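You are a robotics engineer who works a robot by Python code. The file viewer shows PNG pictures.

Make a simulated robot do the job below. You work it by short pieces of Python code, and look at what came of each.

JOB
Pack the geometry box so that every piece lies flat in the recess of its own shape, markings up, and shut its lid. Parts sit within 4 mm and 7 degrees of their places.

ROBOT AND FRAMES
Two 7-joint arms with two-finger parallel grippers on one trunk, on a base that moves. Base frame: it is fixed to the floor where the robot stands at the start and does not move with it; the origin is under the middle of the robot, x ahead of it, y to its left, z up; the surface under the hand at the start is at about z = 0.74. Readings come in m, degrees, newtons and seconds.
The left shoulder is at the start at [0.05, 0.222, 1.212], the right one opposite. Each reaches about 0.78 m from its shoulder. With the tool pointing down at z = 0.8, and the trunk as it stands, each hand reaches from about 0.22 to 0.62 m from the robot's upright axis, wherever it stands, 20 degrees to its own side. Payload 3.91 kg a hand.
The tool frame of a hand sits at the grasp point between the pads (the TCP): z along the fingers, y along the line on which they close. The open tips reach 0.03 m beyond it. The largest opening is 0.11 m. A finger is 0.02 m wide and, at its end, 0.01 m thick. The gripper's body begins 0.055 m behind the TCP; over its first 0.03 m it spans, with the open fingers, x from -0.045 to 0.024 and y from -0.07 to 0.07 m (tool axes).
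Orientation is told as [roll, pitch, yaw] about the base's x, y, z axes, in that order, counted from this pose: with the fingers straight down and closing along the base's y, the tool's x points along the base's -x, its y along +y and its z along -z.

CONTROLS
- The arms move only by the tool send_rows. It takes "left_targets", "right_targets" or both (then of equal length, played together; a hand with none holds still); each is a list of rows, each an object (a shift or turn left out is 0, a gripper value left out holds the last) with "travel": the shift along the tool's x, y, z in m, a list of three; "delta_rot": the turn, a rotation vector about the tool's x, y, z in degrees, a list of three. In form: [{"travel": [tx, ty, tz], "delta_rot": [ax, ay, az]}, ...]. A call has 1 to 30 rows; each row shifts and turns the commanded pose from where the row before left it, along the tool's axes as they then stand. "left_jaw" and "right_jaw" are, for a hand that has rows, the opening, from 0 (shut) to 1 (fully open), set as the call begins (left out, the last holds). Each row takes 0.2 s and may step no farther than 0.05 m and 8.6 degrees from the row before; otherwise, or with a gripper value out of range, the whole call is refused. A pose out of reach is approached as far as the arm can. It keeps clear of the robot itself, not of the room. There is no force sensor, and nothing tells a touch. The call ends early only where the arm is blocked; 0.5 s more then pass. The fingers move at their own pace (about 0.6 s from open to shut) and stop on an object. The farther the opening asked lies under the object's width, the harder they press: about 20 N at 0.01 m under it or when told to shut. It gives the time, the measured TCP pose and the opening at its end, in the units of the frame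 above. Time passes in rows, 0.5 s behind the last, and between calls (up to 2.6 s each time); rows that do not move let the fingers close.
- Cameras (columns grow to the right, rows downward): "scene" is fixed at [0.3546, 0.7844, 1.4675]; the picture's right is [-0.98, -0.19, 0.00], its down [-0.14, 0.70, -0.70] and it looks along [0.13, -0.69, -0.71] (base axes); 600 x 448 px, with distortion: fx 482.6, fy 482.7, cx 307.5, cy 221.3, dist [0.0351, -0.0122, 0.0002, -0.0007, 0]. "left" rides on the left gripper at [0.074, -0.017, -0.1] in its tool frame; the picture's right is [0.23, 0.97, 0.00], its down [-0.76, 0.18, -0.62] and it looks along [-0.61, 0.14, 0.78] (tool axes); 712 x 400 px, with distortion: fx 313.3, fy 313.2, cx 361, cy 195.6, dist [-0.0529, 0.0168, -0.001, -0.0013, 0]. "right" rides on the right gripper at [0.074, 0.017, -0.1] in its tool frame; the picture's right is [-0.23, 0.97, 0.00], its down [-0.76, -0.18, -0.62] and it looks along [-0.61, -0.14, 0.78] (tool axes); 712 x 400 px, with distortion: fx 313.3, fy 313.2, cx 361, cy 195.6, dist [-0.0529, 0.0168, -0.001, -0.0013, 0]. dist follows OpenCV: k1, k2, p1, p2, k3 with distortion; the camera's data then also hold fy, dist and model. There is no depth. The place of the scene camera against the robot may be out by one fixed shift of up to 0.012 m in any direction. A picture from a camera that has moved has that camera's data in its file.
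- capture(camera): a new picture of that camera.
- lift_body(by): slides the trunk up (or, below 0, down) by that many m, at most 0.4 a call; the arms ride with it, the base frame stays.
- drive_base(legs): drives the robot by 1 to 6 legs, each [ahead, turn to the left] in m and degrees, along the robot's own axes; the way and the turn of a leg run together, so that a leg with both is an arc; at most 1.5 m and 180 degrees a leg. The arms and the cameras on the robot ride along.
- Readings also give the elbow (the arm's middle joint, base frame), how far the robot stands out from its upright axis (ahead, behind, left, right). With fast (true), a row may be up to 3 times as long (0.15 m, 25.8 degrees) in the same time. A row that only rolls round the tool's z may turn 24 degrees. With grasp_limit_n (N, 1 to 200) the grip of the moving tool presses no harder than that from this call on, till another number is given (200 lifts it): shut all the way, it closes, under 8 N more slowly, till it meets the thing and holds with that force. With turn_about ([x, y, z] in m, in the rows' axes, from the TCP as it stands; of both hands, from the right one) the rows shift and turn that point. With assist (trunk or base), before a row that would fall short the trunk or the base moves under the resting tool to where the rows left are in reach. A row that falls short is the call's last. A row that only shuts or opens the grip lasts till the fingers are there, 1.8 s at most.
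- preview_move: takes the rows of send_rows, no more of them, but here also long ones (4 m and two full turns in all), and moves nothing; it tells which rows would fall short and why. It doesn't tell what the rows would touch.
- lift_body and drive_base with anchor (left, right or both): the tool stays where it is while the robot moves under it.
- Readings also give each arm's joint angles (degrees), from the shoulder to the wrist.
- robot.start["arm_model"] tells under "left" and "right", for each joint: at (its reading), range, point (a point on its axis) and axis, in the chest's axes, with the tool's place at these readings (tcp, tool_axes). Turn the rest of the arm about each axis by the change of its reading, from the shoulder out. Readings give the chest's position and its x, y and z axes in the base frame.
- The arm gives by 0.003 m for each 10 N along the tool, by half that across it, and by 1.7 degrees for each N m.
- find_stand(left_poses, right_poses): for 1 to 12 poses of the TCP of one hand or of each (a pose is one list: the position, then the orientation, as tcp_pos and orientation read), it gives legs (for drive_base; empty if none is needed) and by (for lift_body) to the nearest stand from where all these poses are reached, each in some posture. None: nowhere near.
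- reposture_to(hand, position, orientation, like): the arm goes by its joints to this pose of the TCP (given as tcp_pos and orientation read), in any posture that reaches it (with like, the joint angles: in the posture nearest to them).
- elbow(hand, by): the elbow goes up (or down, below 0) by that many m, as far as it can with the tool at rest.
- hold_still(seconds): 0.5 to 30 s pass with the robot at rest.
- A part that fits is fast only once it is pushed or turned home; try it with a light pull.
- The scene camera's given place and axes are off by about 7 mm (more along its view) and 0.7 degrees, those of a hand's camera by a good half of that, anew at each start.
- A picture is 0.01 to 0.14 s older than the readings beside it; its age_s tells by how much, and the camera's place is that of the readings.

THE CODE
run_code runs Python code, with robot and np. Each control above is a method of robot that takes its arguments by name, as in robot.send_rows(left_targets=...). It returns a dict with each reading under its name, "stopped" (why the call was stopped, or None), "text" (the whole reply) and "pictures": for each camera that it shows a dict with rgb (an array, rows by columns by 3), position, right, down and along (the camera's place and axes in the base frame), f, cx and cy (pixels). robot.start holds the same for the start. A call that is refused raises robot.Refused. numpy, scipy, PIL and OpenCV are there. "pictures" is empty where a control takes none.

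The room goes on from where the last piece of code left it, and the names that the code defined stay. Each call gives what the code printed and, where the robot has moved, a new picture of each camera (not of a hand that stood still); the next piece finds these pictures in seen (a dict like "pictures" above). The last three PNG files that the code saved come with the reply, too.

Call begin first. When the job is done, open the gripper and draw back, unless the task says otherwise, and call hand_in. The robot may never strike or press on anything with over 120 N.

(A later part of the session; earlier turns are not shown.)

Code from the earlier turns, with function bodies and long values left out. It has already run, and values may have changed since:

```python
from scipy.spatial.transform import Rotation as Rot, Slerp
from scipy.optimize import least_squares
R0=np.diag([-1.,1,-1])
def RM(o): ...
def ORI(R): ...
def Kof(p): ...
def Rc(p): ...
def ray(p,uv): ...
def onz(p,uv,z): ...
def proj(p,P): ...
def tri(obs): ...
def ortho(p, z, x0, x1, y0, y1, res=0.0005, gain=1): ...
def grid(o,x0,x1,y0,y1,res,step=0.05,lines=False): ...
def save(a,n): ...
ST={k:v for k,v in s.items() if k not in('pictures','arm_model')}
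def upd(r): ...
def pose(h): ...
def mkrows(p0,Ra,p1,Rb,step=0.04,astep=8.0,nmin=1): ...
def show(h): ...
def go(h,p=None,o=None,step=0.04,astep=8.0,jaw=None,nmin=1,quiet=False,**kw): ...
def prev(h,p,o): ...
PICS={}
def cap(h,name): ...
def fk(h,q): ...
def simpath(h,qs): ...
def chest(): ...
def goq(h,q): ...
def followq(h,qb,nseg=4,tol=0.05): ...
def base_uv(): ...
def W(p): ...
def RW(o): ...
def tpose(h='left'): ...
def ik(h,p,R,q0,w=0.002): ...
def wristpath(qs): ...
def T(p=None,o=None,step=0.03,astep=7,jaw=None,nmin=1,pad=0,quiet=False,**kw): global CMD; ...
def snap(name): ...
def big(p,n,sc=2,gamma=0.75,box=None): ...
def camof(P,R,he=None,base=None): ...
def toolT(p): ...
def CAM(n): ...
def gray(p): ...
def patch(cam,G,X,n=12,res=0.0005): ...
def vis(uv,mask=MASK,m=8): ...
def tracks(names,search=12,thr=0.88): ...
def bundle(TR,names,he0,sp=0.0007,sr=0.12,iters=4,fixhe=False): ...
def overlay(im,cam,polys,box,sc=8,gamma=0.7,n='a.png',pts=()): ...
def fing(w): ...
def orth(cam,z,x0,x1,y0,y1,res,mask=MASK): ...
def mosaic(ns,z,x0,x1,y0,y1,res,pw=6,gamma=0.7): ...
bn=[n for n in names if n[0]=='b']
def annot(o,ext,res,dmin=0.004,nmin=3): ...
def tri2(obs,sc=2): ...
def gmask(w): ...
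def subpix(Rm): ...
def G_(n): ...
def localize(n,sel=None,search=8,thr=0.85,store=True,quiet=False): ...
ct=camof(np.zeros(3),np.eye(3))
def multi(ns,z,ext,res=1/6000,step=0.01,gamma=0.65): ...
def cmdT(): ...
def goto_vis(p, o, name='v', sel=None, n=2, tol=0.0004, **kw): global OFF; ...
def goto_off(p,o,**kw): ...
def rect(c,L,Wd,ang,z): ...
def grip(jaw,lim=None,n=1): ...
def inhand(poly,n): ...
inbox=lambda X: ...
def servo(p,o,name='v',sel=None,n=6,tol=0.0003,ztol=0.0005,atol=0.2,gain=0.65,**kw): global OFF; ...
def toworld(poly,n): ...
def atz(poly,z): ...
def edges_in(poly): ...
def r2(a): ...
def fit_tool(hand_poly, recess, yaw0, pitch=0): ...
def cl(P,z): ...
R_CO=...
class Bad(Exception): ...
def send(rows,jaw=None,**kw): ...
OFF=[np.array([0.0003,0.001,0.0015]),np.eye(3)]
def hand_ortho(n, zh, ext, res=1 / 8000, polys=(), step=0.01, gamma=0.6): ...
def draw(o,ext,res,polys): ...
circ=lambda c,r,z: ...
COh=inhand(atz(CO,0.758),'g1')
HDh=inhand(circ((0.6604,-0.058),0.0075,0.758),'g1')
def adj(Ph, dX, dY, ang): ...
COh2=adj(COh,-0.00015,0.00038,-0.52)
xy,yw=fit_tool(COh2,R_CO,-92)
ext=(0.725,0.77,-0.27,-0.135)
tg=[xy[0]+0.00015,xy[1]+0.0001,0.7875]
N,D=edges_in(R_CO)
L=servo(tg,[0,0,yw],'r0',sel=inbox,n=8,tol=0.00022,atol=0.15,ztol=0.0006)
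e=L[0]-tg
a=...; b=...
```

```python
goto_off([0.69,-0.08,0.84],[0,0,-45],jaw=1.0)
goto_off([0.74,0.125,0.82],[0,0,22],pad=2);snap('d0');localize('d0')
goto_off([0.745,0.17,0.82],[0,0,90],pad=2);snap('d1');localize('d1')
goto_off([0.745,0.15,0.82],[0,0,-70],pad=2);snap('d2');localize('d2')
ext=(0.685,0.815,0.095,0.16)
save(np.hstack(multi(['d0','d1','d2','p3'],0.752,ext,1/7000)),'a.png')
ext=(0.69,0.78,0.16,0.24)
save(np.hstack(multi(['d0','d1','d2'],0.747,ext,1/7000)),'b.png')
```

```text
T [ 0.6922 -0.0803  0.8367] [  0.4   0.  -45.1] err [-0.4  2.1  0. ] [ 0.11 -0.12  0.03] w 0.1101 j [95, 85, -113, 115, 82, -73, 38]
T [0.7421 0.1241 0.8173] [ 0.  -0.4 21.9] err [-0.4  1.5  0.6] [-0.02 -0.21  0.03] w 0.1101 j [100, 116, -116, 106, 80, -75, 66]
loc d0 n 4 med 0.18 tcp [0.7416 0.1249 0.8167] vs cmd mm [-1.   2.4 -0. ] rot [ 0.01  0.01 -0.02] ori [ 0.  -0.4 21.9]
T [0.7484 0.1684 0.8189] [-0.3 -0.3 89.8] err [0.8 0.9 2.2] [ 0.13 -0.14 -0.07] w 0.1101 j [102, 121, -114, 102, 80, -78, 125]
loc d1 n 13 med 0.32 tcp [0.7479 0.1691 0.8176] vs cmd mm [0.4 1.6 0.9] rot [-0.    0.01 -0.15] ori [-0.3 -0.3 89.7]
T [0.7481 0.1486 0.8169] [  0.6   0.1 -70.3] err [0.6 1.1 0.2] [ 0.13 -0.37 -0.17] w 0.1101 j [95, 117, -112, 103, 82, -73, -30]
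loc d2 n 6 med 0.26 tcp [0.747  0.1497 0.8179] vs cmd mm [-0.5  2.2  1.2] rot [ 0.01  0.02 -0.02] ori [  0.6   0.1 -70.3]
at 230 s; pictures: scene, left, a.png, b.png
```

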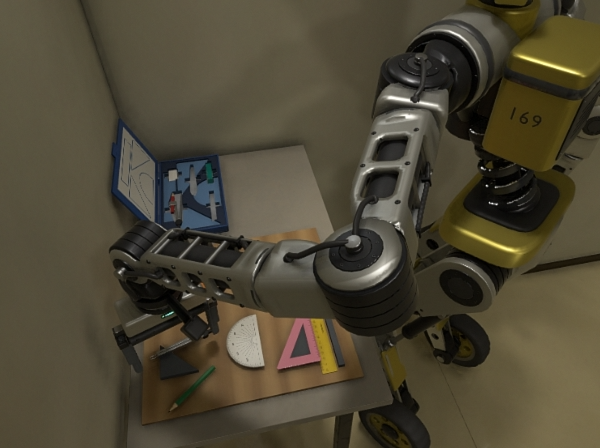

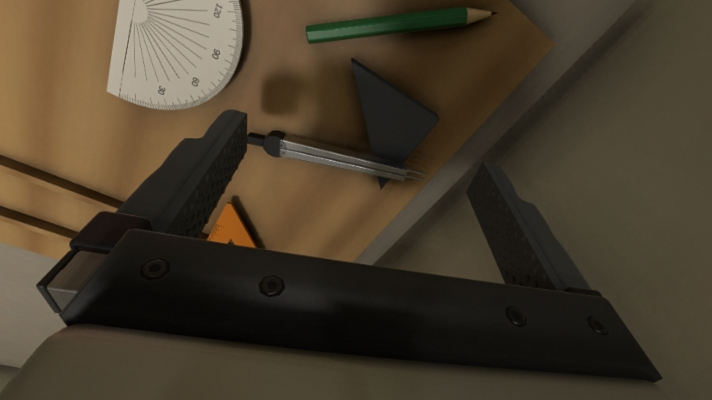

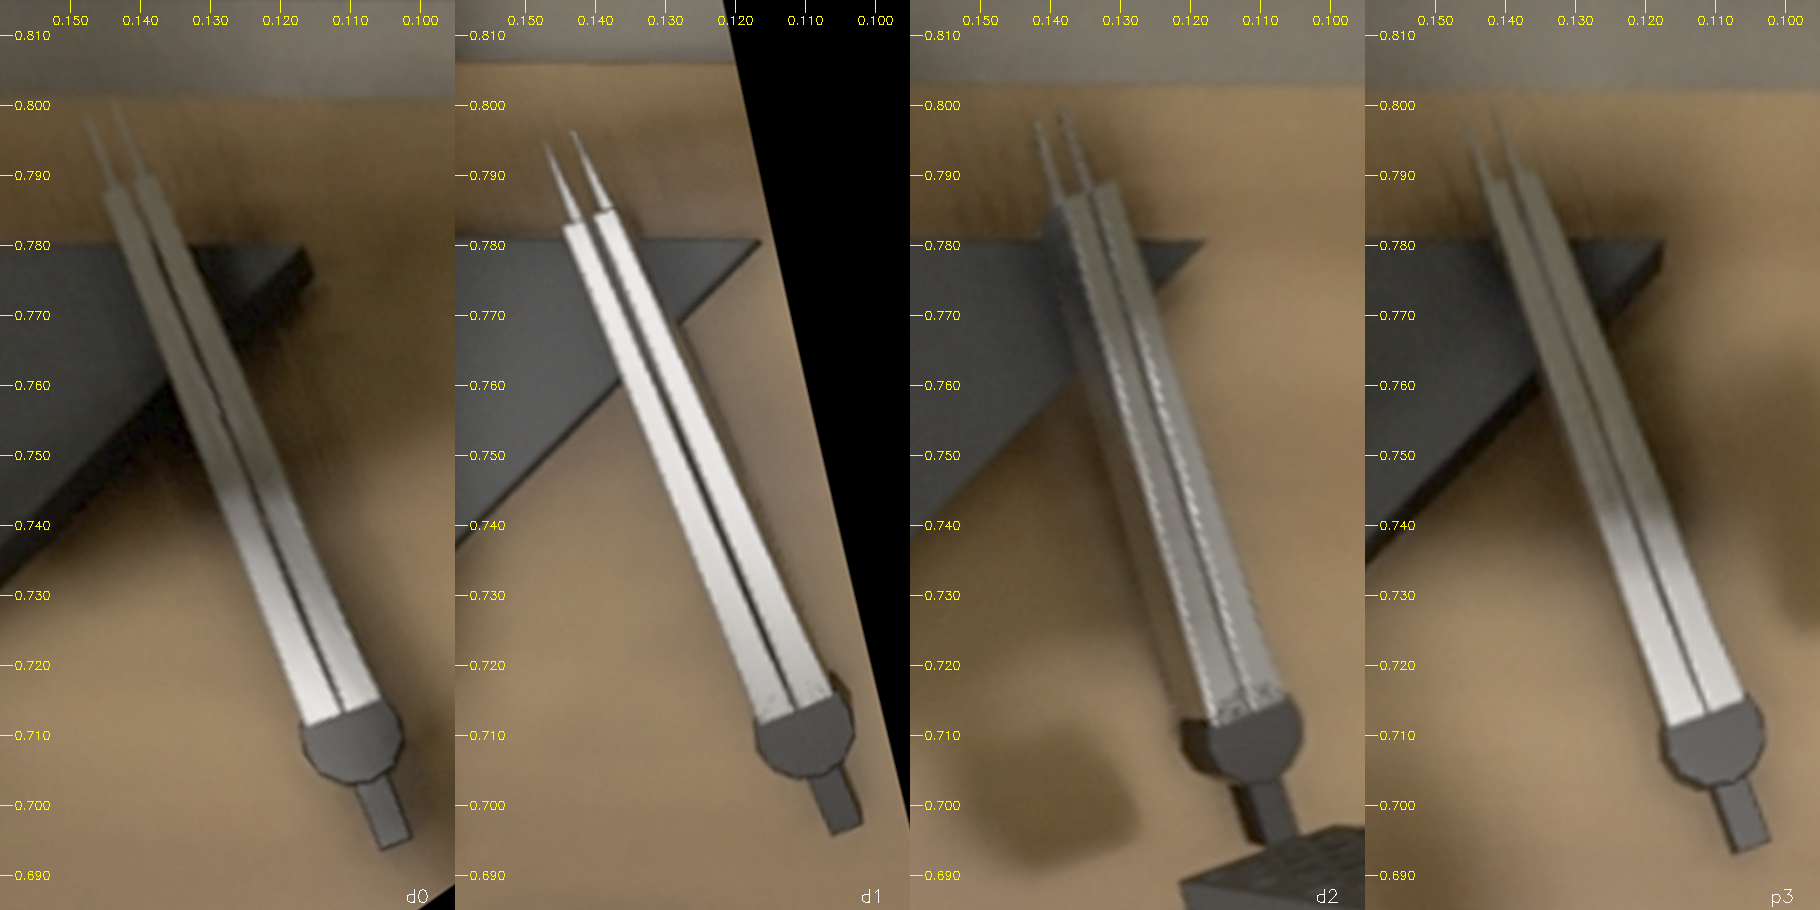

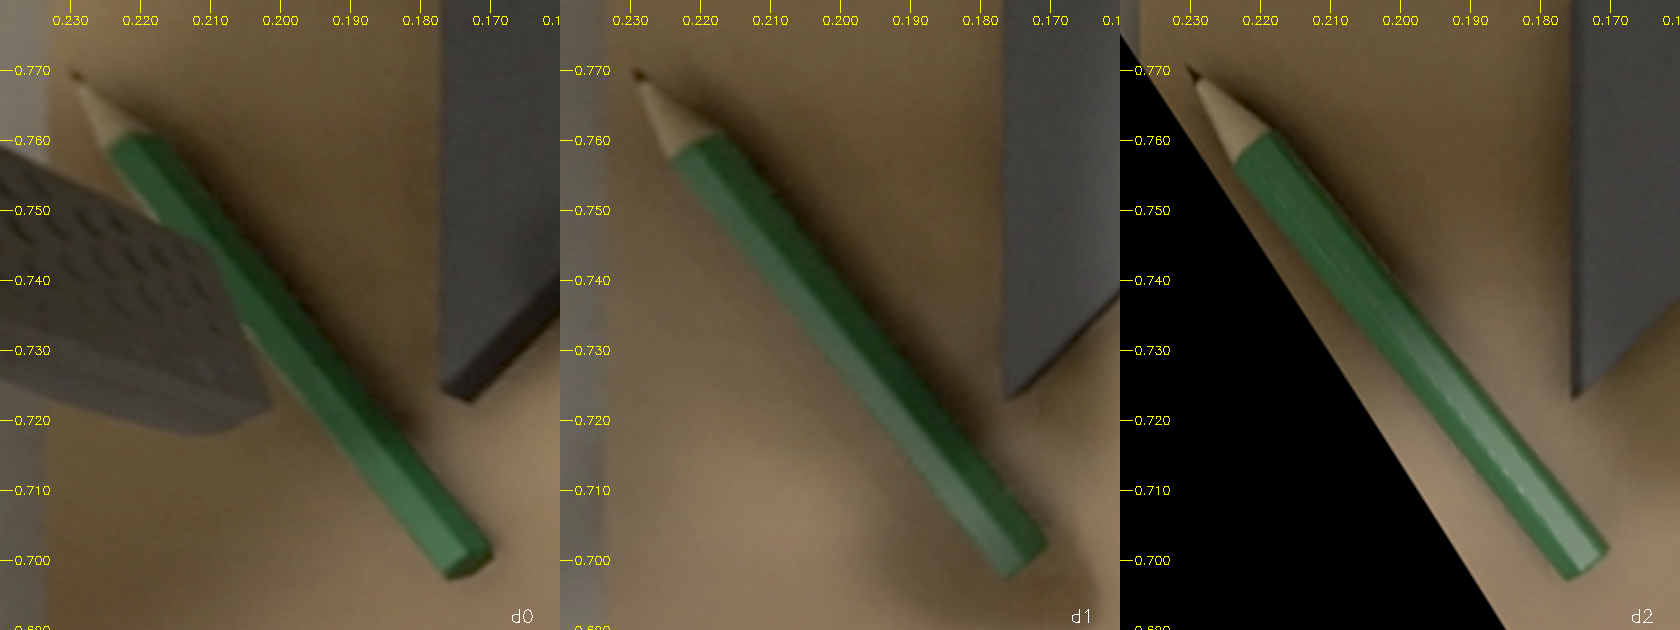

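```python
def tro(ns,pts,z,ext,res):
    wpx=int(round((ext[3]-ext[2])/res));obs=[]
    for k,(n,q) in enumerate(zip(ns,pts)):
        if q is None:continue
        Xw=[ext[1]-q[1]*res,ext[3]-(q[0]-k*wpx)*res,z];obs.append((CAM(n),proj(CAM(n),Xw)[0]))
    X,e=tri(obs);print(X,np.abs(e).max());return X
ext=(0.685,0.815,0.095,0.16);ns=['d0','d1','d2','p3']
A=tro(ns,[(345,713),(796,709),(1253,712),(1706,714)],0.752,ext,1/7000)
B=tro(ns,[(131,182),(590,217),(1087,191),(1510,178)],0.752,ext,1/7000)
Kn=tro(ns,[(397,843),(848,829),None,(1752,846)],0.752,ext,1/7000)
N1=tro(ns,[(84,110),(545,140),(1037,122),None],0.752,ext,1/7000)
N2=tro(ns,[(110,100),(573,132),(1062,113),None],0.752,ext,1/7000)
d=B-A;print('az',np.degrees(np.arctan2(d[1],d[0])),'tilt',np.degrees(np.arcsin(d[2]/np.linalg.norm(d))),np.linalg.norm(d),np.linalg.norm((N1+N2)/2-Kn))
ext=(0.69,0.78,0.16,0.24)
Pt=tro(ns[:3],[(72,70),(634,69),(1187,65)],0.747,ext,1/7000)
Pe=tro(ns[:3],[(469,565),(1027,562),(1589,565)],0.747,ext,1/7000)
d=Pt-Pe;print(np.degrees(np.arctan2(d[1],d[0])),np.linalg.norm(d),(Pt+Pe)/2)
ext=(0.69,0.725,-0.355,-0.23)
o=[grid(np.clip((mosaic(bn,z,*ext,1/12000,gamma=0.6).astype(float)-40)*2.0,0,255).astype(np.uint8),*ext,1/12000,0.005) for z in(0.750,0.753)]
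save(np.vstack(o),'a.png')
```

```text
[0.7133 0.111  0.7515] 0.7
[0.7835 0.1385 0.7602] 0.8
[0.6948 0.104  0.7479] 0.3
[0.7937 0.1449 0.7591] 0.3
[0.795  0.1413 0.759 ] 0.6
az 21.36902059401809 tilt 6.61518518160731 0.07586063191535444 0.10747440269149927
[0.7705 0.2303 0.7463] 1.0
[0.6994 0.1731 0.7469] 0.5
38.817259527134006 0.09121091601761987 [0.7349 0.2017 0.7466]
at 230 s; pictures: a.png
```

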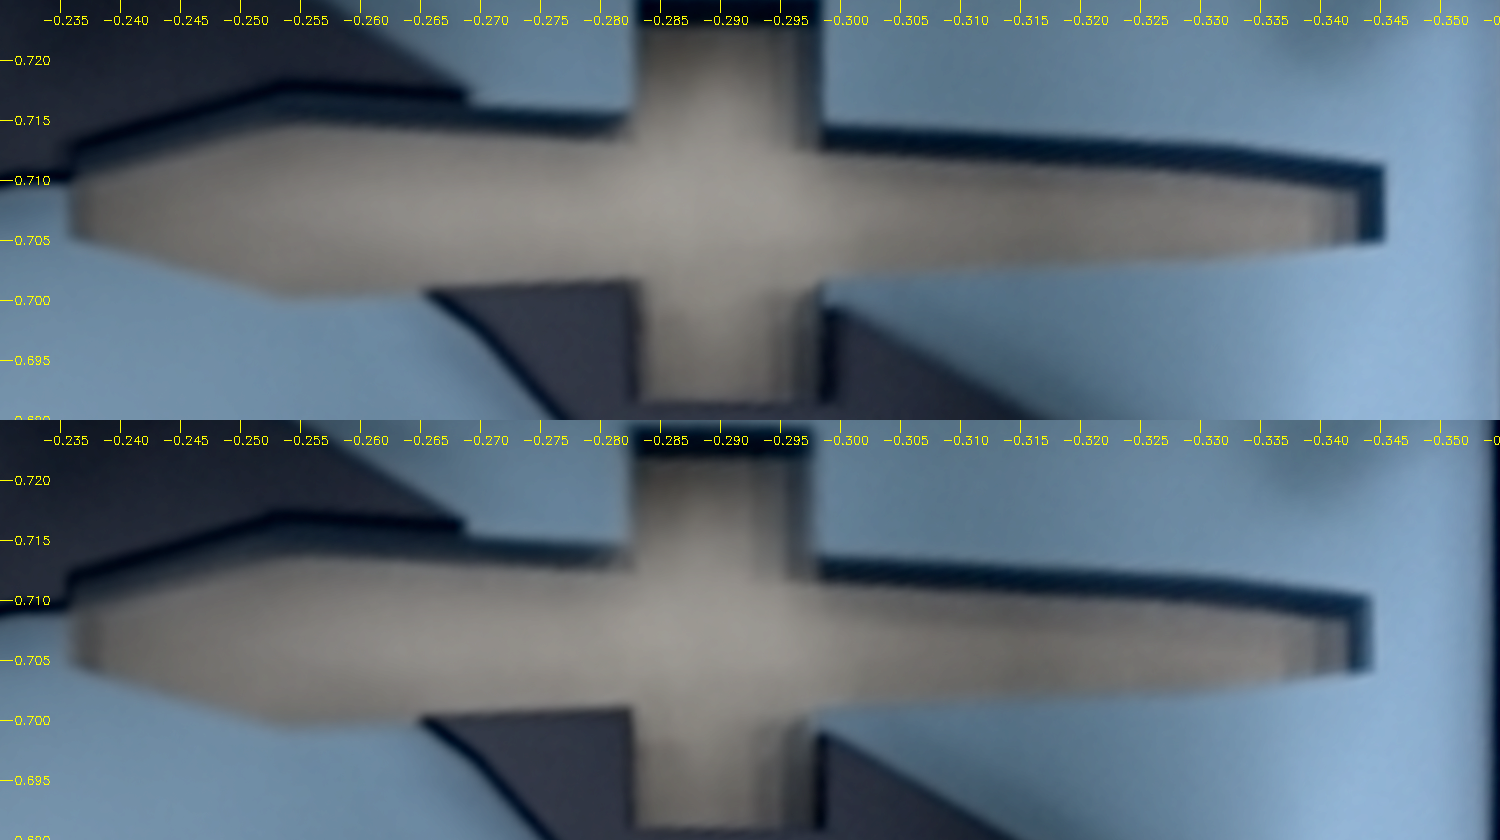

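```python
od=[0,-6.6,21.4];Rd=RM(od)
pkd=np.array([0.7400,0.1214,0.7825])
# divider outline in the tool frame (x toward the head), top face
def dv(s_,t_,dz=0):return [0.052-s_,t_,0.0275+dz]
half=[(0,0.0022),(0.0105,0.0022),(0.012,0.005),(0.017,0.0072),(0.020,0.0066),(0.020,0.0058),(0.0959,0.0036),(0.1075,0.002)]
DVh=np.array([dv(a,b) for a,b in half]+[dv(a,-b) for a,b in half[::-1]]+[dv(*half[0])])
DV=DVh@Rd.T+pkd
OFF=[np.array([-0.0005,0.002,0.0005]),OFF[1]]
goto_off(pkd+[0,0,0.04],od,jaw=0.022/0.11)
goto_off(pkd-0.018*Rd[:,2],od,step=0.012,pad=2);snap('h');localize('h')
overlay(PICS['h']['rgb'],CAM('h'),[DV],(290,0,450,240),sc=5,gamma=0.6)
```

```text
T [0.7417 0.1216 0.8211] [ 0.1 -6.8 21.1] err [ 1.2  2.2 -0.9] [-0.01  0.01 -0.16] w 0.0618 j [99, 118, -114, 112, 72, -75, 71]
T [0.7385 0.122  0.7986] [ 0.2 -6.9 21.1] err [-0.1  3.4 -1.3] [ 0.12 -0.05 -0.15] w 0.0444 j [99, 117, -118, 111, 71, -70, 72]
loc h n 4 med 0.15 tcp [0.7367 0.1209 0.8006] vs cmd mm [-1.8  2.2  0.7] rot [0.01 0.01 0.02] ori [ 0.2 -6.9 21.1]
at 235 s; pictures: scene, left, a.png
```

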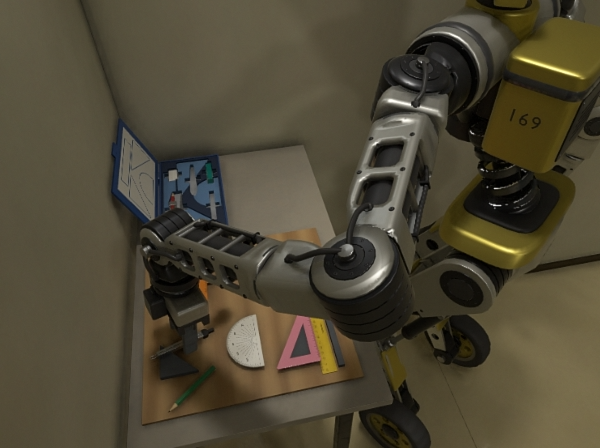

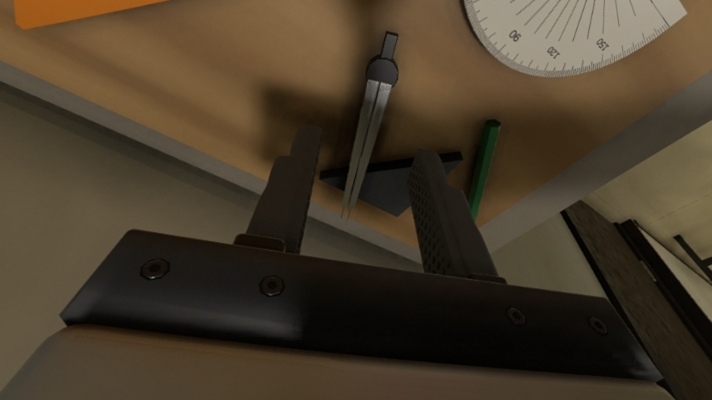

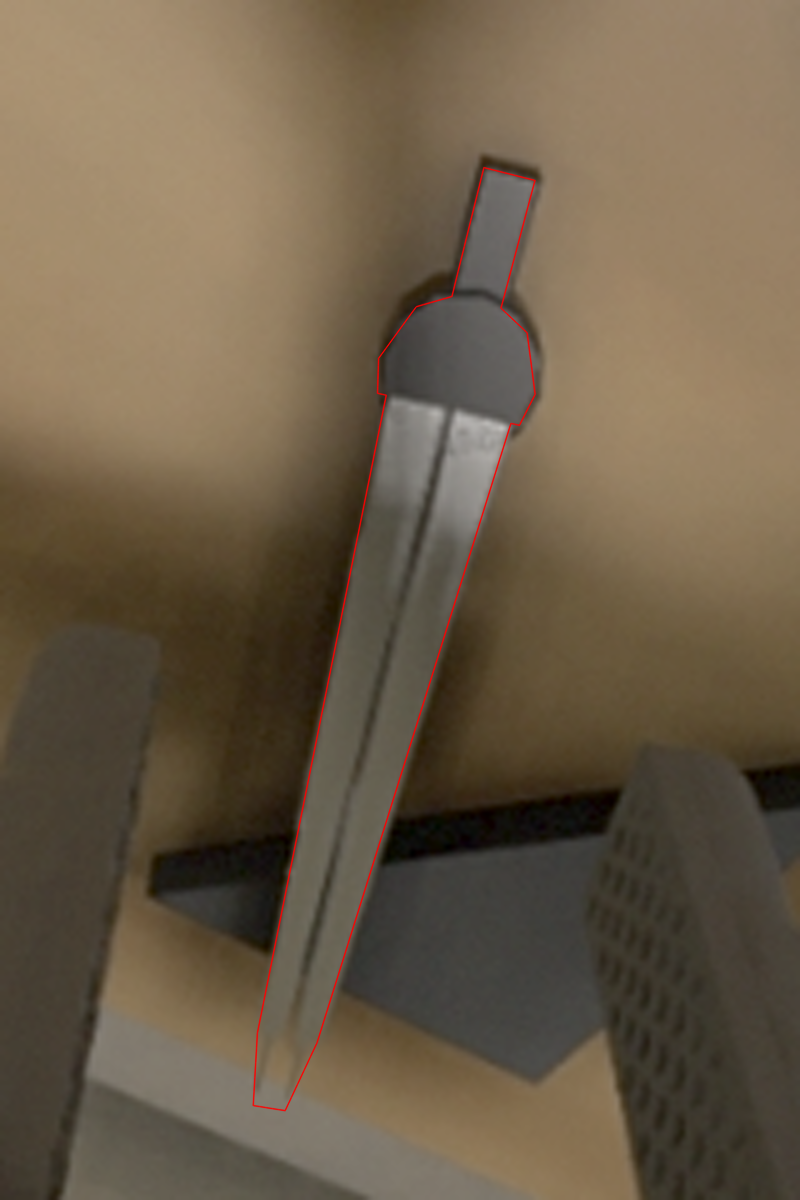

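```python
def setoff(n):
    global OFF
    L=PICS[n]['ref'];c=cmdT();OFF=[L[0]-c[0],L[1]@c[1].T]
setoff('h')
grip(0.022/0.11,30,3)
assert ST['left_grip_width']<0.024
goto_off(pkd,od,step=0.008,pad=2);snap('g0');localize('g0')
grip(0,7,4)
snap('g1');L=localize('g1')
goto_off(pkd+[0,0,0.03],od,step=0.008,pad=1);snap('g2')
ext=(-0.062,0.062,-0.018,0.018)
save(np.hstack([hand_ortho(n,0.0275,ext,polys=[DVh]) for n in('g0','g1','g2')]),'a.png')
```

```text
grip w 0.0223 t 236.4
T [0.7416 0.1212 0.7814] [-0.1 -6.8 21. ] err [-0.2  2.1 -0.4] [ 0.11 -0.26 -0.54] w 0.0223 j [101, 116, -124, 108, 70, -67, 72]
loc g0 n 4 med 0.15 tcp [0.7406 0.1214 0.7823] vs cmd mm [-1.3  2.3  0.5] rot [ 0.01  0.   -0.02] ori [-0.1 -6.8 21. ]
grip w 0.0092 t 239.5
few features 2
T [0.7422 0.1202 0.8134] [-0.1 -6.7 21.1] err [0.4 1.1 1.6] [ 0.07 -0.17 -0.44] w 0.0092 j [100, 118, -117, 111, 72, -73, 71]
at 241 s; pictures: scene, left, a.png
```

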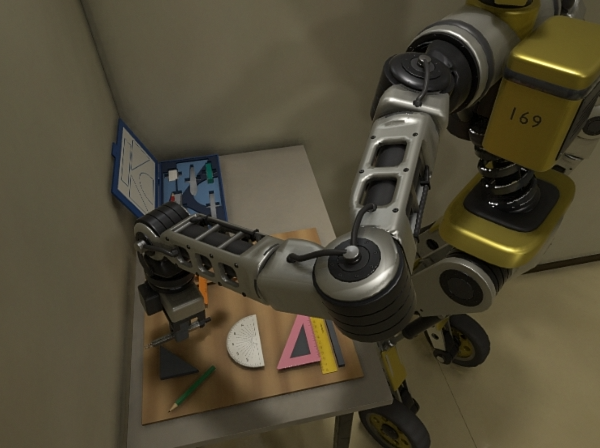

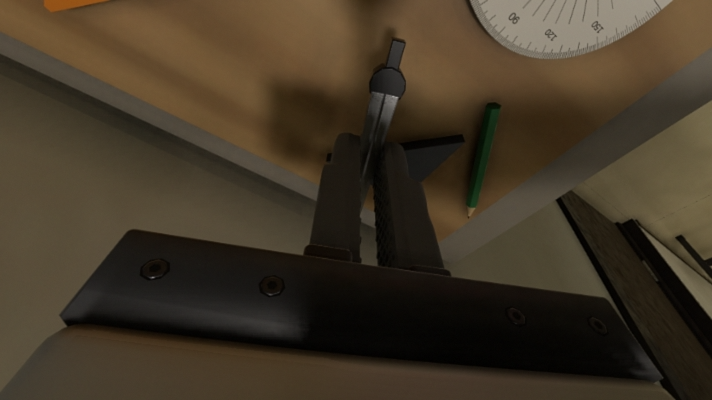

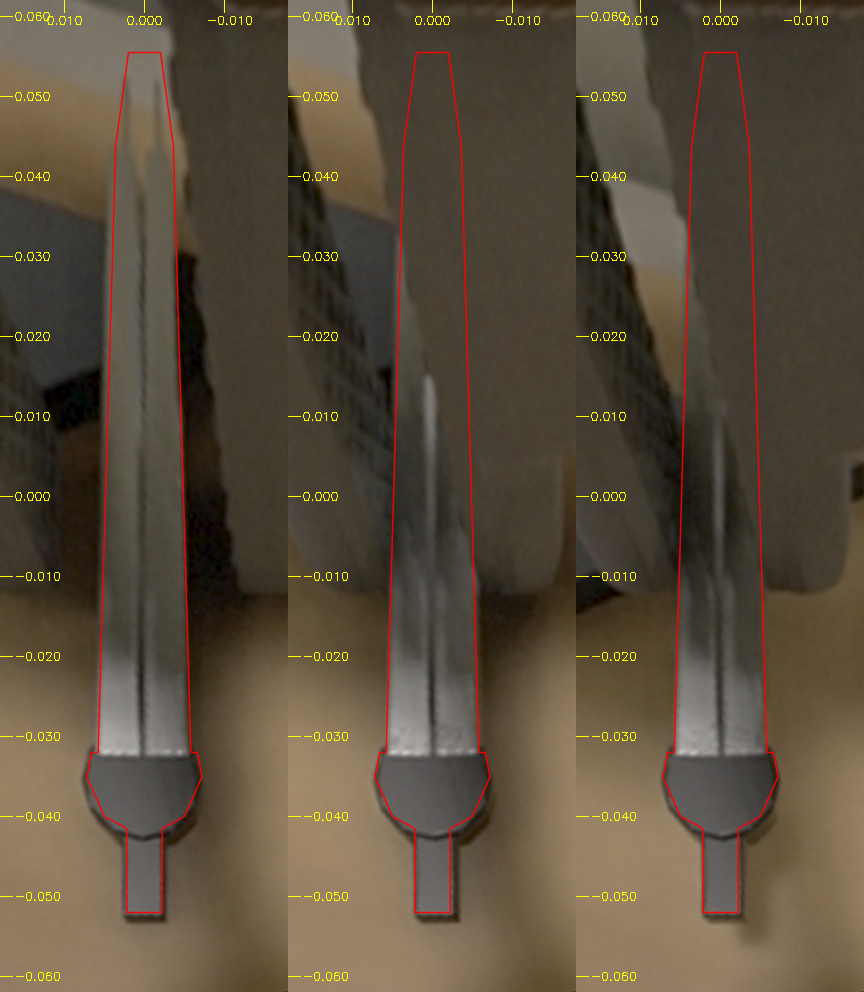

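```python
DVh2=adj(DVh,-0.0003,0.00015,0.3)
R_DV=cl([(0.705,-0.2356),(0.7002,-0.2535),(0.7035,-0.332),(0.7048,-0.3453),(0.7112,-0.3453),(0.7128,-0.332),(0.717,-0.2535),(0.712,-0.2356)],0.750)
xy,yw=fit_tool(DVh2,R_DV,-90)
goto_off([0.72,0.05,0.84],[0,0,0])
goto_off([0.69,-0.12,0.84],[0,0,-60])
goto_off([xy[0],xy[1],0.83],[0,0,yw])
servo([xy[0],xy[1],0.803],[0,0,yw],'h',sel=inbox,n=2,tol=0.0007,ztol=0.001,step=0.015)
tg=[xy[0],xy[1],0.7878]
servo(tg,[0,0,yw],'r0',sel=inbox,step=0.008,n=8,tol=0.00025,atol=0.17,ztol=0.0006)
def check(n,Rp,Ph,box=(300,0,440,260),z=0.750,sc=5):
    a=overlay(PICS[n]['rgb'],CAM(n),[Rp,toworld(Ph,n),atz(toworld(Ph,n),z)],box,sc=sc,gamma=0.55,n=None)
    b=overlay(PICS[n]['rgb'],CAM(n),[],box,sc=sc,gamma=0.55,n=None);save(np.hstack([a,b]) if a.shape[0]>a.shape[1] else np.vstack([a,b]),'a.png')
    N,D=edges_in(Rp);print('clear',np.round((toworld(Ph,n)[:,:2]@N.T-D).min(0)*1e3,2))
check('r0',R_DV,DVh2)
```

```text
fit [ 708.244  -289.0065  -90.6262] clear [1.2  1.02 0.99 1.08 0.97 1.02 1.23 1.1 ]
T [0.7222 0.0514 0.839 ] [-0.1  0.  -0.2] err [ 0.4  3.6 -0.3] [ 0.03 -0.04 -0.33] w 0.0092 j [103, 109, -116, 114, 80, -79, 58]
T [ 0.691  -0.1215  0.8392] [  0.   -0.2 -60.3] err [-0.8  0.7 -0.1] [-0.04 -0.14 -0.43] w 0.0092 j [97, 76, -115, 111, 84, -72, 27]
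T [ 0.7089 -0.2901  0.8307] [  0.1   0.  -91. ] err [-1.2  1.2  1.4] [ 0.13 -0.14 -0.5 ] w 0.0092 j [92, 43, -112, 78, 96, -70, -4]
   miss mm [-0.89  0.12 -0.01] deg [-0.16 -0.14 -0.16] w 0.0092
   miss mm [-0.13 -0.02  0.15] deg [-0.31 -0.16 -0.1 ] w 0.0092
   miss mm [-0.06 -0.06 -1.03] deg [ 0.41 -0.13  0.39] w 0.0092
   miss mm [0.08 0.18 0.08] deg [0.04 0.09 0.06] w 0.0092
clear [1.15 1.11 1.09 1.29 0.91 0.94 1.17 0.9 ]
at 249 s; pictures: scene, left, a.png
```

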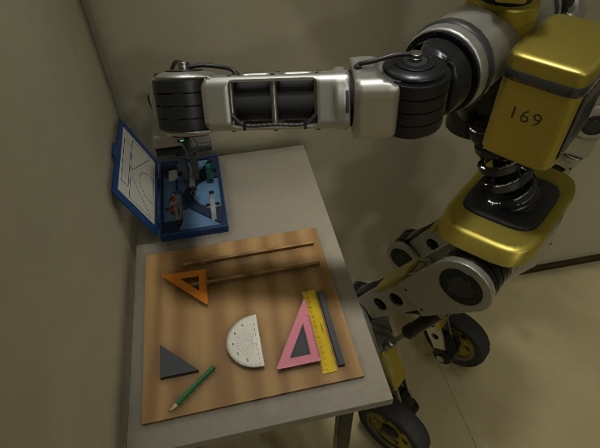

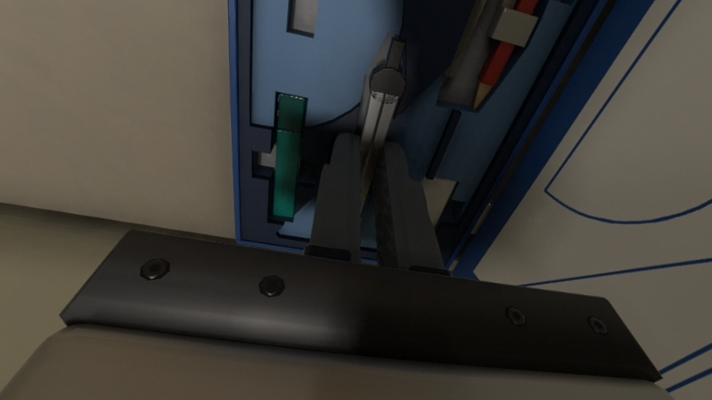

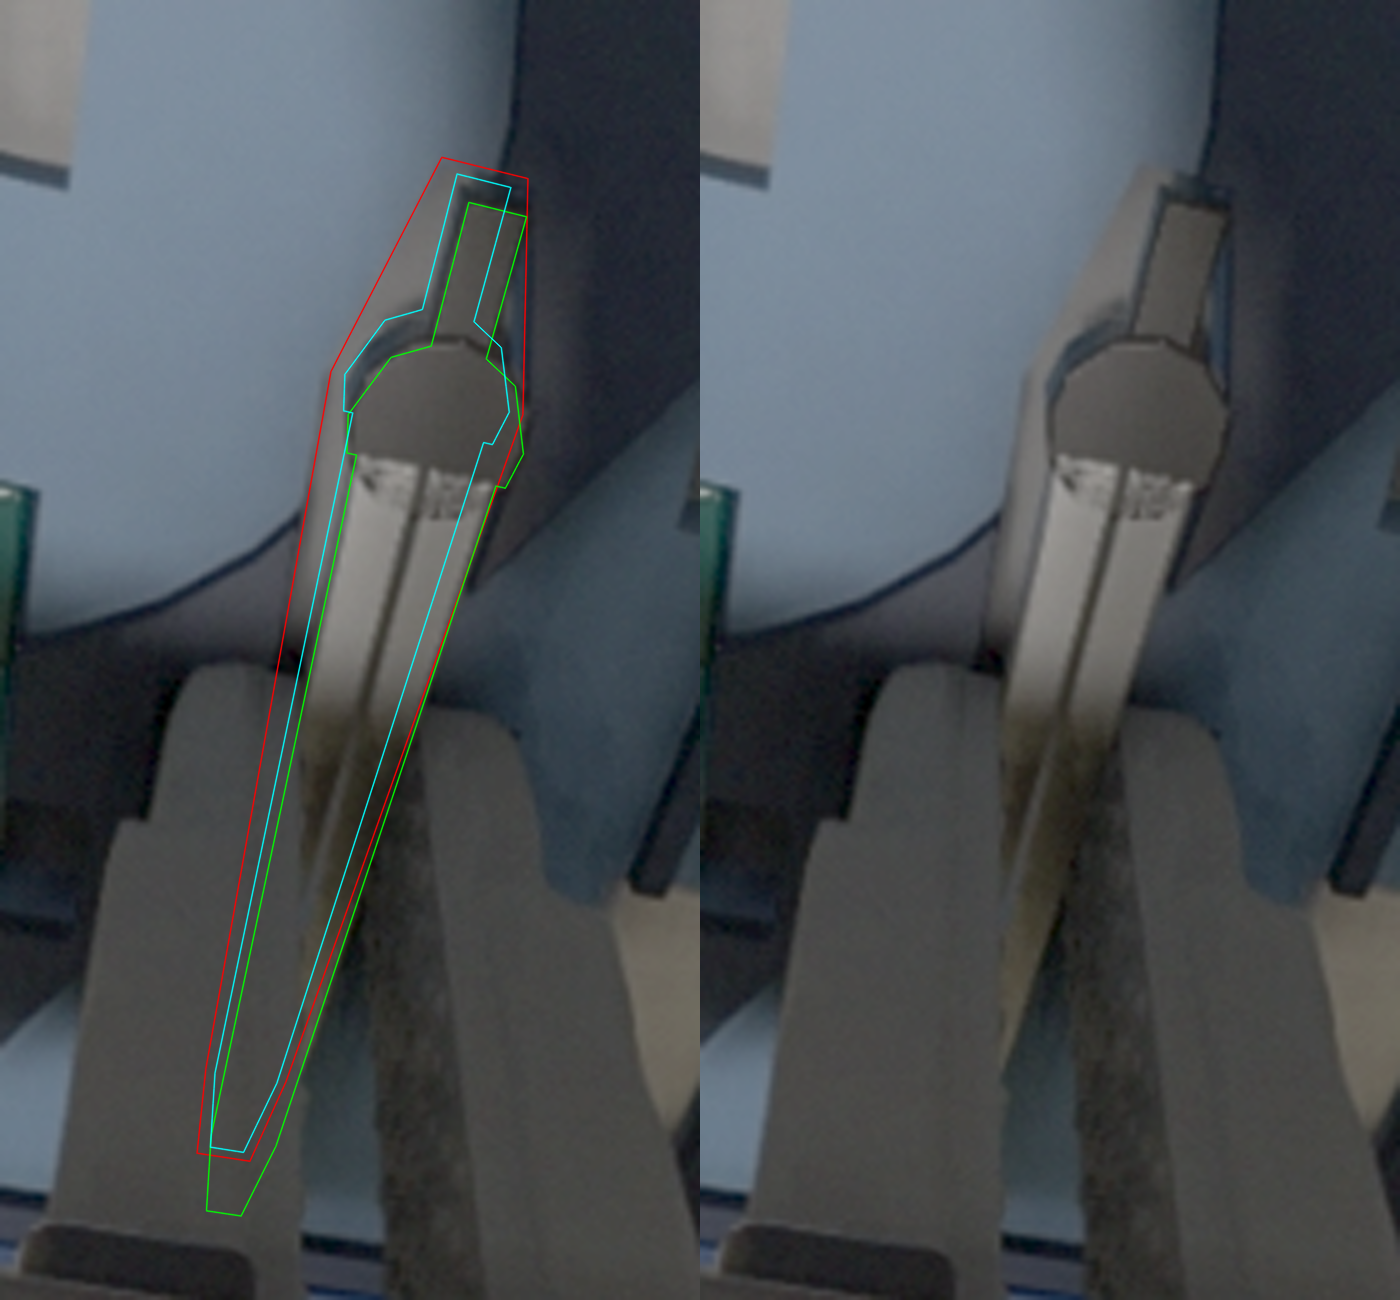

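```python
tg[1]-=0.0003
L=servo(tg,[0,0,yw],'r0',sel=inbox,n=8,tol=0.00025,atol=0.17,ztol=0.0006)
e=L[0]-tg
if np.abs(e[:2]).max()<0.00035:
    grip(0.0145/0.11,None,3)
    snap('r1')
    goto_off([tg[0],tg[1],0.81],[0,0,yw],step=0.01)
    goto_off([0.705,-0.285,0.83],[0,0,-90],jaw=0.06/0.11,pad=2);snap('r2');localize('r2',sel=inbox)
    a=overlay(PICS['r1']['rgb'],ct,[],(300,0,440,240),sc=5,gamma=0.55,n=None);b=overlay(PICS['r2']['rgb'],CAM('r2'),[R_DV],(310,0,450,240),sc=5,gamma=0.55,n=None)
    save(np.hstack([a,b]),'a.png')
```

```text
miss mm [0.07 0.51 0.18] deg [0.02 0.02 0.03] w 0.0092
   miss mm [ 0.61 -0.42  0.04] deg [ 0.03  0.11 -0.  ] w 0.0092
   miss mm [-0.39  0.09 -0.09] deg [0.02 0.03 0.02] w 0.0092
   miss mm [ 0.84 -0.24 -0.13] deg [0.03 0.1  0.03] w 0.0092
   miss mm [ 0.51 -0.23 -0.12] deg [0.06 0.07 0.05] w 0.0092
   miss mm [-0.16  1.17 -0.08] deg [0.03 0.03 0.07] w 0.0092
   miss mm [-0.16 -0.54 -0.07] deg [ 0.    0.13 -0.03] w 0.0092
   miss mm [-0.31  0.42 -0.35] deg [ 0.02 -0.36  0.13] w 0.0092
at 255 s; pictures: scene
```

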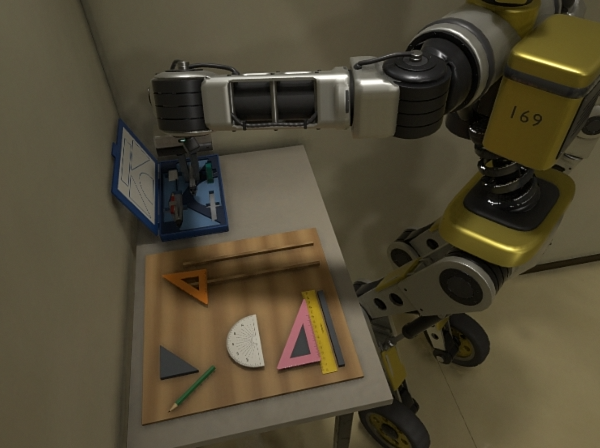

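```python
L=servo(tg,[0,0,yw],'r0',sel=inbox,n=12,tol=0.0003,atol=0.2,ztol=0.0006,gain=0.4)
e=L[0]-tg
if np.abs(e[:2]).max()<0.00035:
    grip(0.0145/0.11,None,3)
    snap('r1')
    goto_off([tg[0],tg[1],0.81],[0,0,yw],step=0.01)
    goto_off([0.705,-0.285,0.83],[0,0,-90],jaw=0.06/0.11,pad=2);snap('r2');localize('r2',sel=inbox)
    a=overlay(PICS['r1']['rgb'],ct,[],(300,0,440,240),sc=5,gamma=0.55,n=None);b=overlay(PICS['r2']['rgb'],CAM('r2'),[R_DV],(310,0,450,240),sc=5,gamma=0.55,n=None)
    save(np.hstack([a,b]),'a.png')
```

```text
miss mm [-0.14 -0.63 -0.25] deg [ 0.03  0.17 -0.48] w 0.0092
   miss mm [ 0.82 -0.83  0.64] deg [0.04 0.15 0.04] w 0.0092
   miss mm [0.05 0.33 0.59] deg [0.04 0.15 0.05] w 0.0092
   miss mm [0.03 0.27 0.51] deg [0.04 0.13 0.09] w 0.0092
grip w 0.0143 t 258.7
T [ 0.7094 -0.2901  0.8105] [  0.4  -0.1 -90.7] err [-0.5  2.2  1.1] [ 0.16 -0.41  0.08] w 0.0143 j [90, 42, -112, 77, 95, -67, -4]
T [ 0.7048 -0.287   0.8289] [  0.4  -0.2 -90.3] err [-1.9  0.9 -0.5] [ 0.06 -0.41 -0.15] w 0.0597 j [92, 43, -112, 80, 95, -70, -2]
loc r2 n 59 med 0.20 tcp [ 0.7039 -0.2864  0.8287] vs cmd mm [-2.7  1.5 -0.7] rot [0.02 0.02 0.02] ori [  0.4  -0.2 -90.3]
at 261 s; pictures: scene, left, a.png
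```

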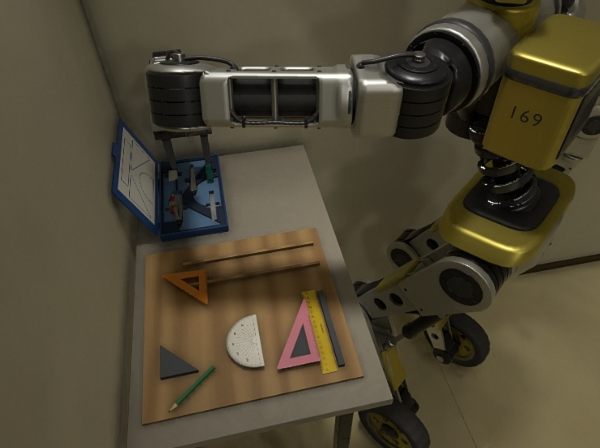

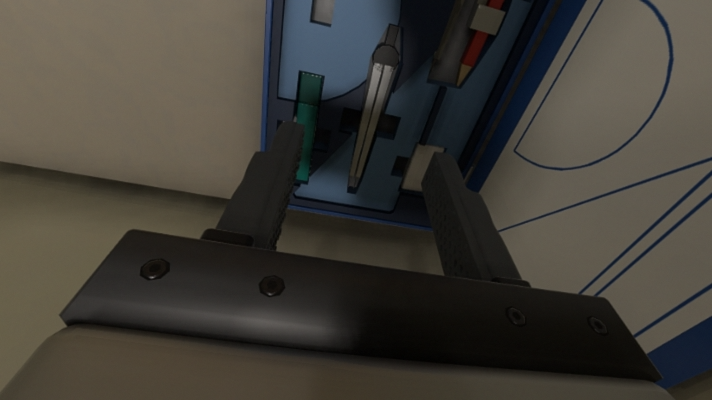

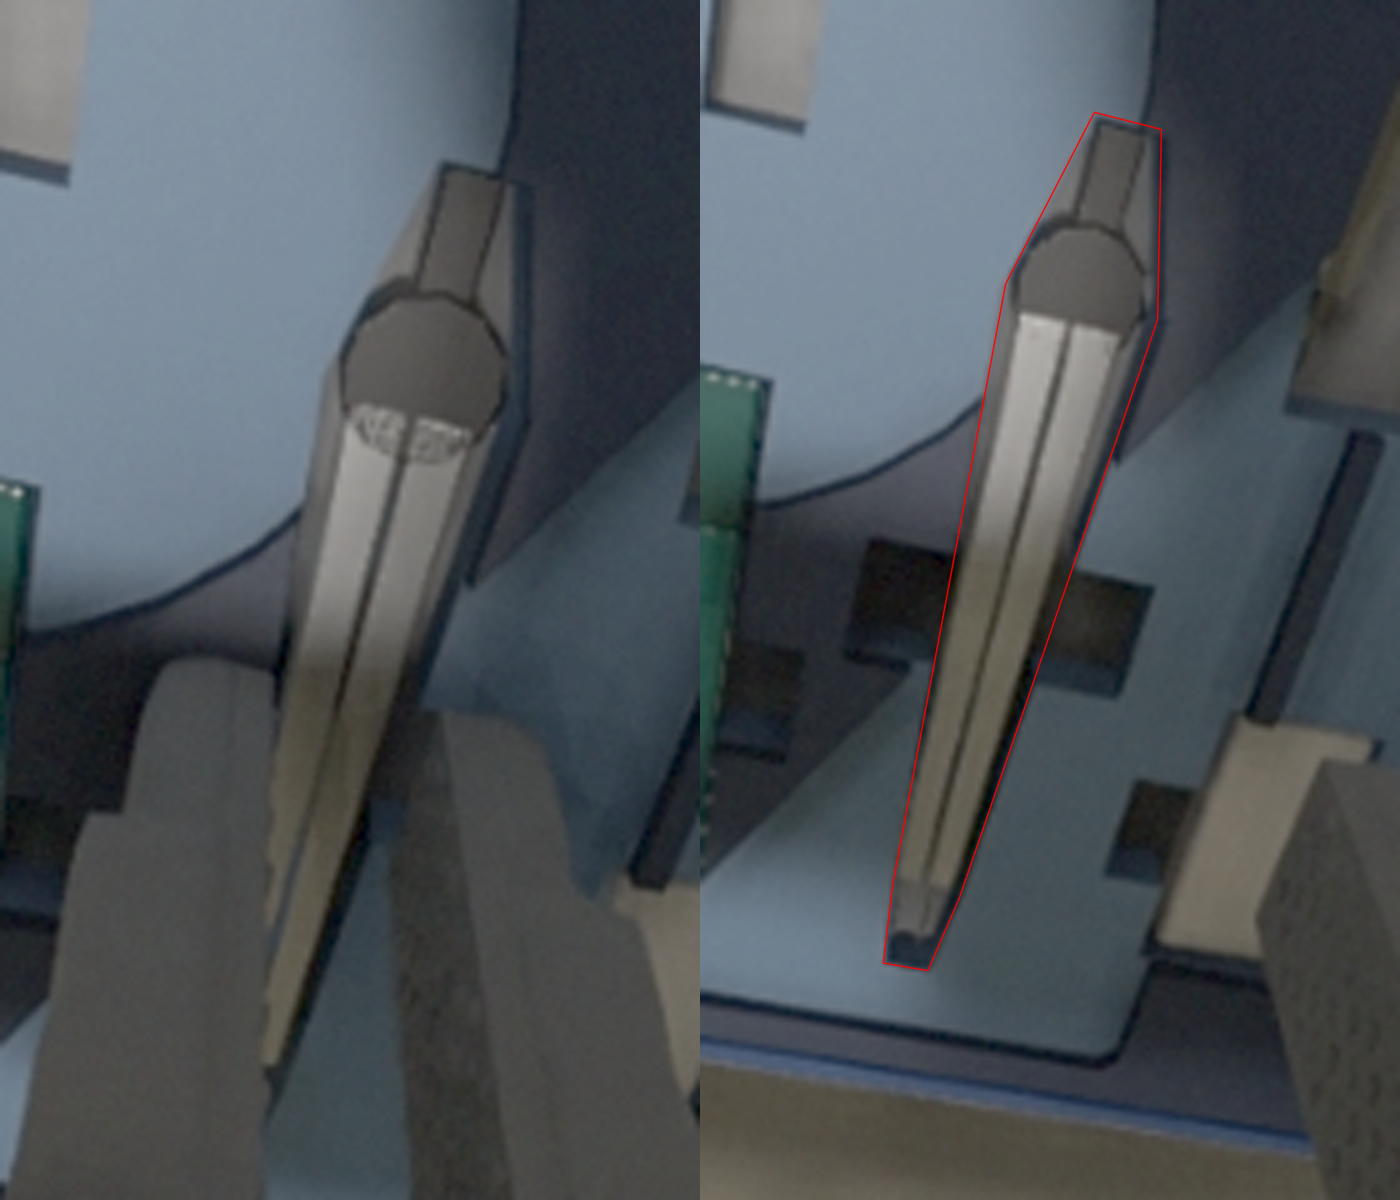

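```python
op=[0,0,38.8];pkp=np.array([0.7349,0.2017,0.7775])
PEh=np.array([[0.0456,0.004,0.0309],[0.0456,-0.004,0.0309],[-0.032,-0.004,0.0309],[-0.0456,0,0.0309],[-0.032,0.004,0.0309],[0.0456,0.004,0.0309]])
PE=PEh@RM(op).T+pkp
grip(0.018/0.11,30,1)
goto_off([0.69,-0.10,0.84],[0,0,-45])
OFF=[np.array([-0.0008,0.002,0.0006]),OFF[1]]
goto_off(pkp+[0,0,0.05],op)
goto_off(pkp+[0,0,0.02],op,step=0.012,pad=2);snap('h');localize('h')
overlay(PICS['h']['rgb'],CAM('h'),[PE],(290,0,450,240),sc=5,gamma=0.6)
```

```text
grip w 0.0181 t 261.3
T [ 0.6904 -0.1003  0.8396] [  0.   -0.6 -45.2] err [-1.2  2.6  0.2] [-0.16 -0.43 -0.05] w 0.0181 j [101, 81, -118, 114, 83, -73, 41]
T [0.7357 0.202  0.8276] [-0.4  0.1 38.3] err [-0.   2.3  0.7] [-0.11 -0.18 -0.35] w 0.0181 j [101, 127, -110, 102, 80, -80, 67]
T [0.7357 0.2008 0.799 ] [-0.3  0.  38.1] err [0.  1.1 2.1] [ 0.03 -0.2  -0.55] w 0.0181 j [104, 126, -117, 100, 78, -76, 67]
few features 1
at 267 s; pictures: scene, left, a.png
```

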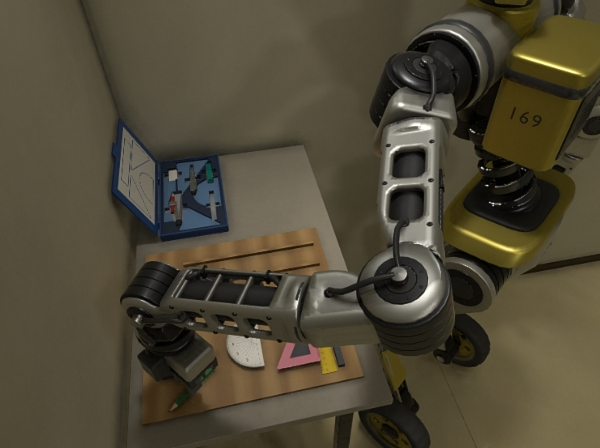

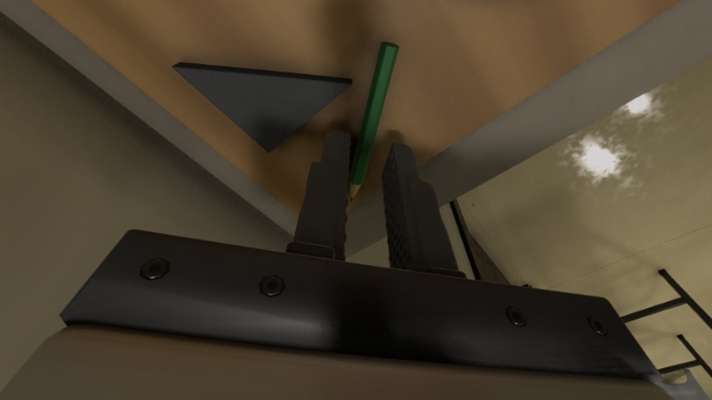

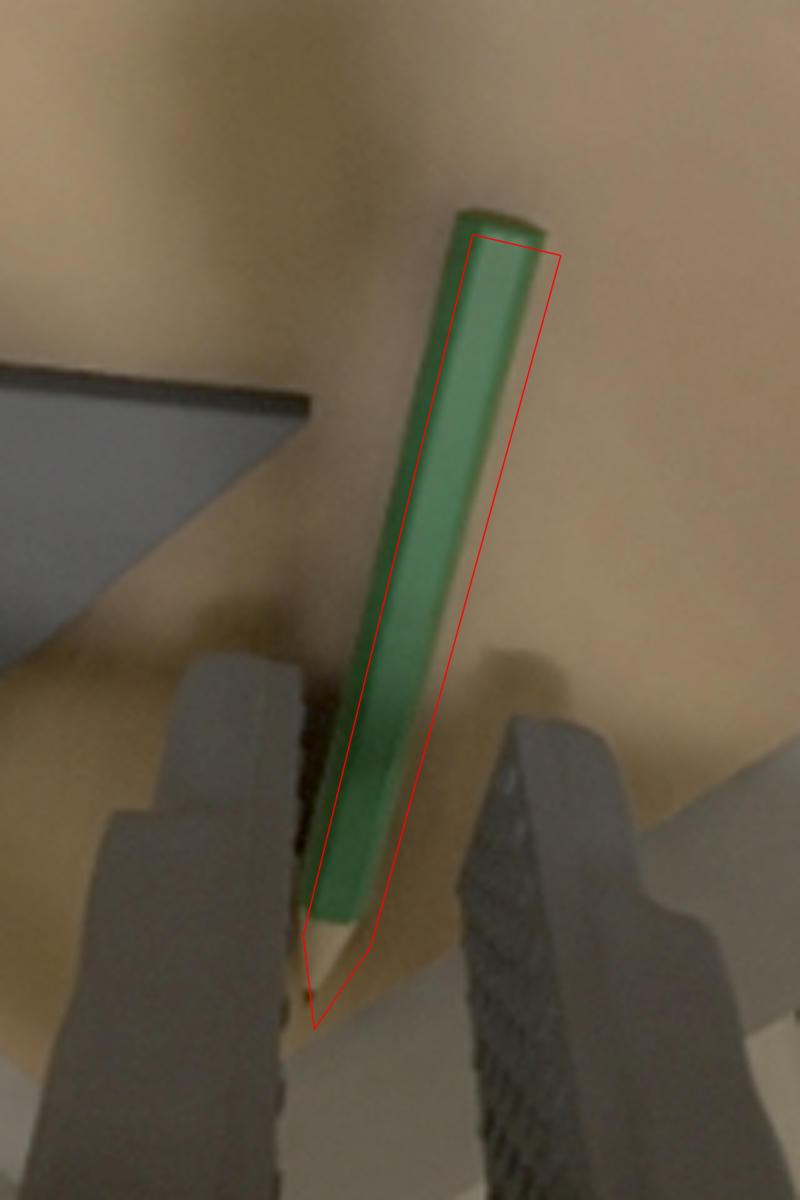

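```python
def manloc(n,Xs,U,sp=2.0):
    p=PICS[n];P0,R0_=toolT(p);P0=P0+OFF[0]
    mk=lambda x:(P0+x[:3]*1e-3,Rot.from_rotvec(np.radians(x[3:])).as_matrix()@R0_)
    f=lambda x:np.r_[(proj(camof(*mk(x),base=p),Xs)-np.array(U)).ravel()/0.7,x[:3]/sp,x[3:]/0.15]
    r=least_squares(f,np.zeros(6));p['ref']=mk(r.x);print('man',p['ref'][0],np.round(ORI(p['ref'][1]),2),'x',np.round(r.x,2),'res',np.round(r.fun[:-6]*0.7,1))
manloc('h',[[0.7705,0.2303,0.7465],[0.6994,0.1731,0.7466],[0.7232,0.1765,0.751],[0.7815,0.1765,0.751],[0.7812,0.1168,0.751]],[(351.2,200.2),(390.2,44.8),(351.6,82.6),(269,151.5),(172,67)])
overlay(PICS['h']['rgb'],CAM('h'),[PE,cl([[0.7232,0.1765],[0.7815,0.1765],[0.7812,0.1168]],0.751)],(160,20,450,220),sc=5,gamma=0.6)
```

```text
man [0.7354 0.2016 0.8016] [-0.36  0.03 38.05] x [ 0.52 -0.11  4.09 -0.06 -0.01 -0.05] res [-0.9 -1.3 -1.2 -1.8  1.3  2.7  1.2  2.1 -0.4 -1.6]
at 267 s; pictures: a.png
```

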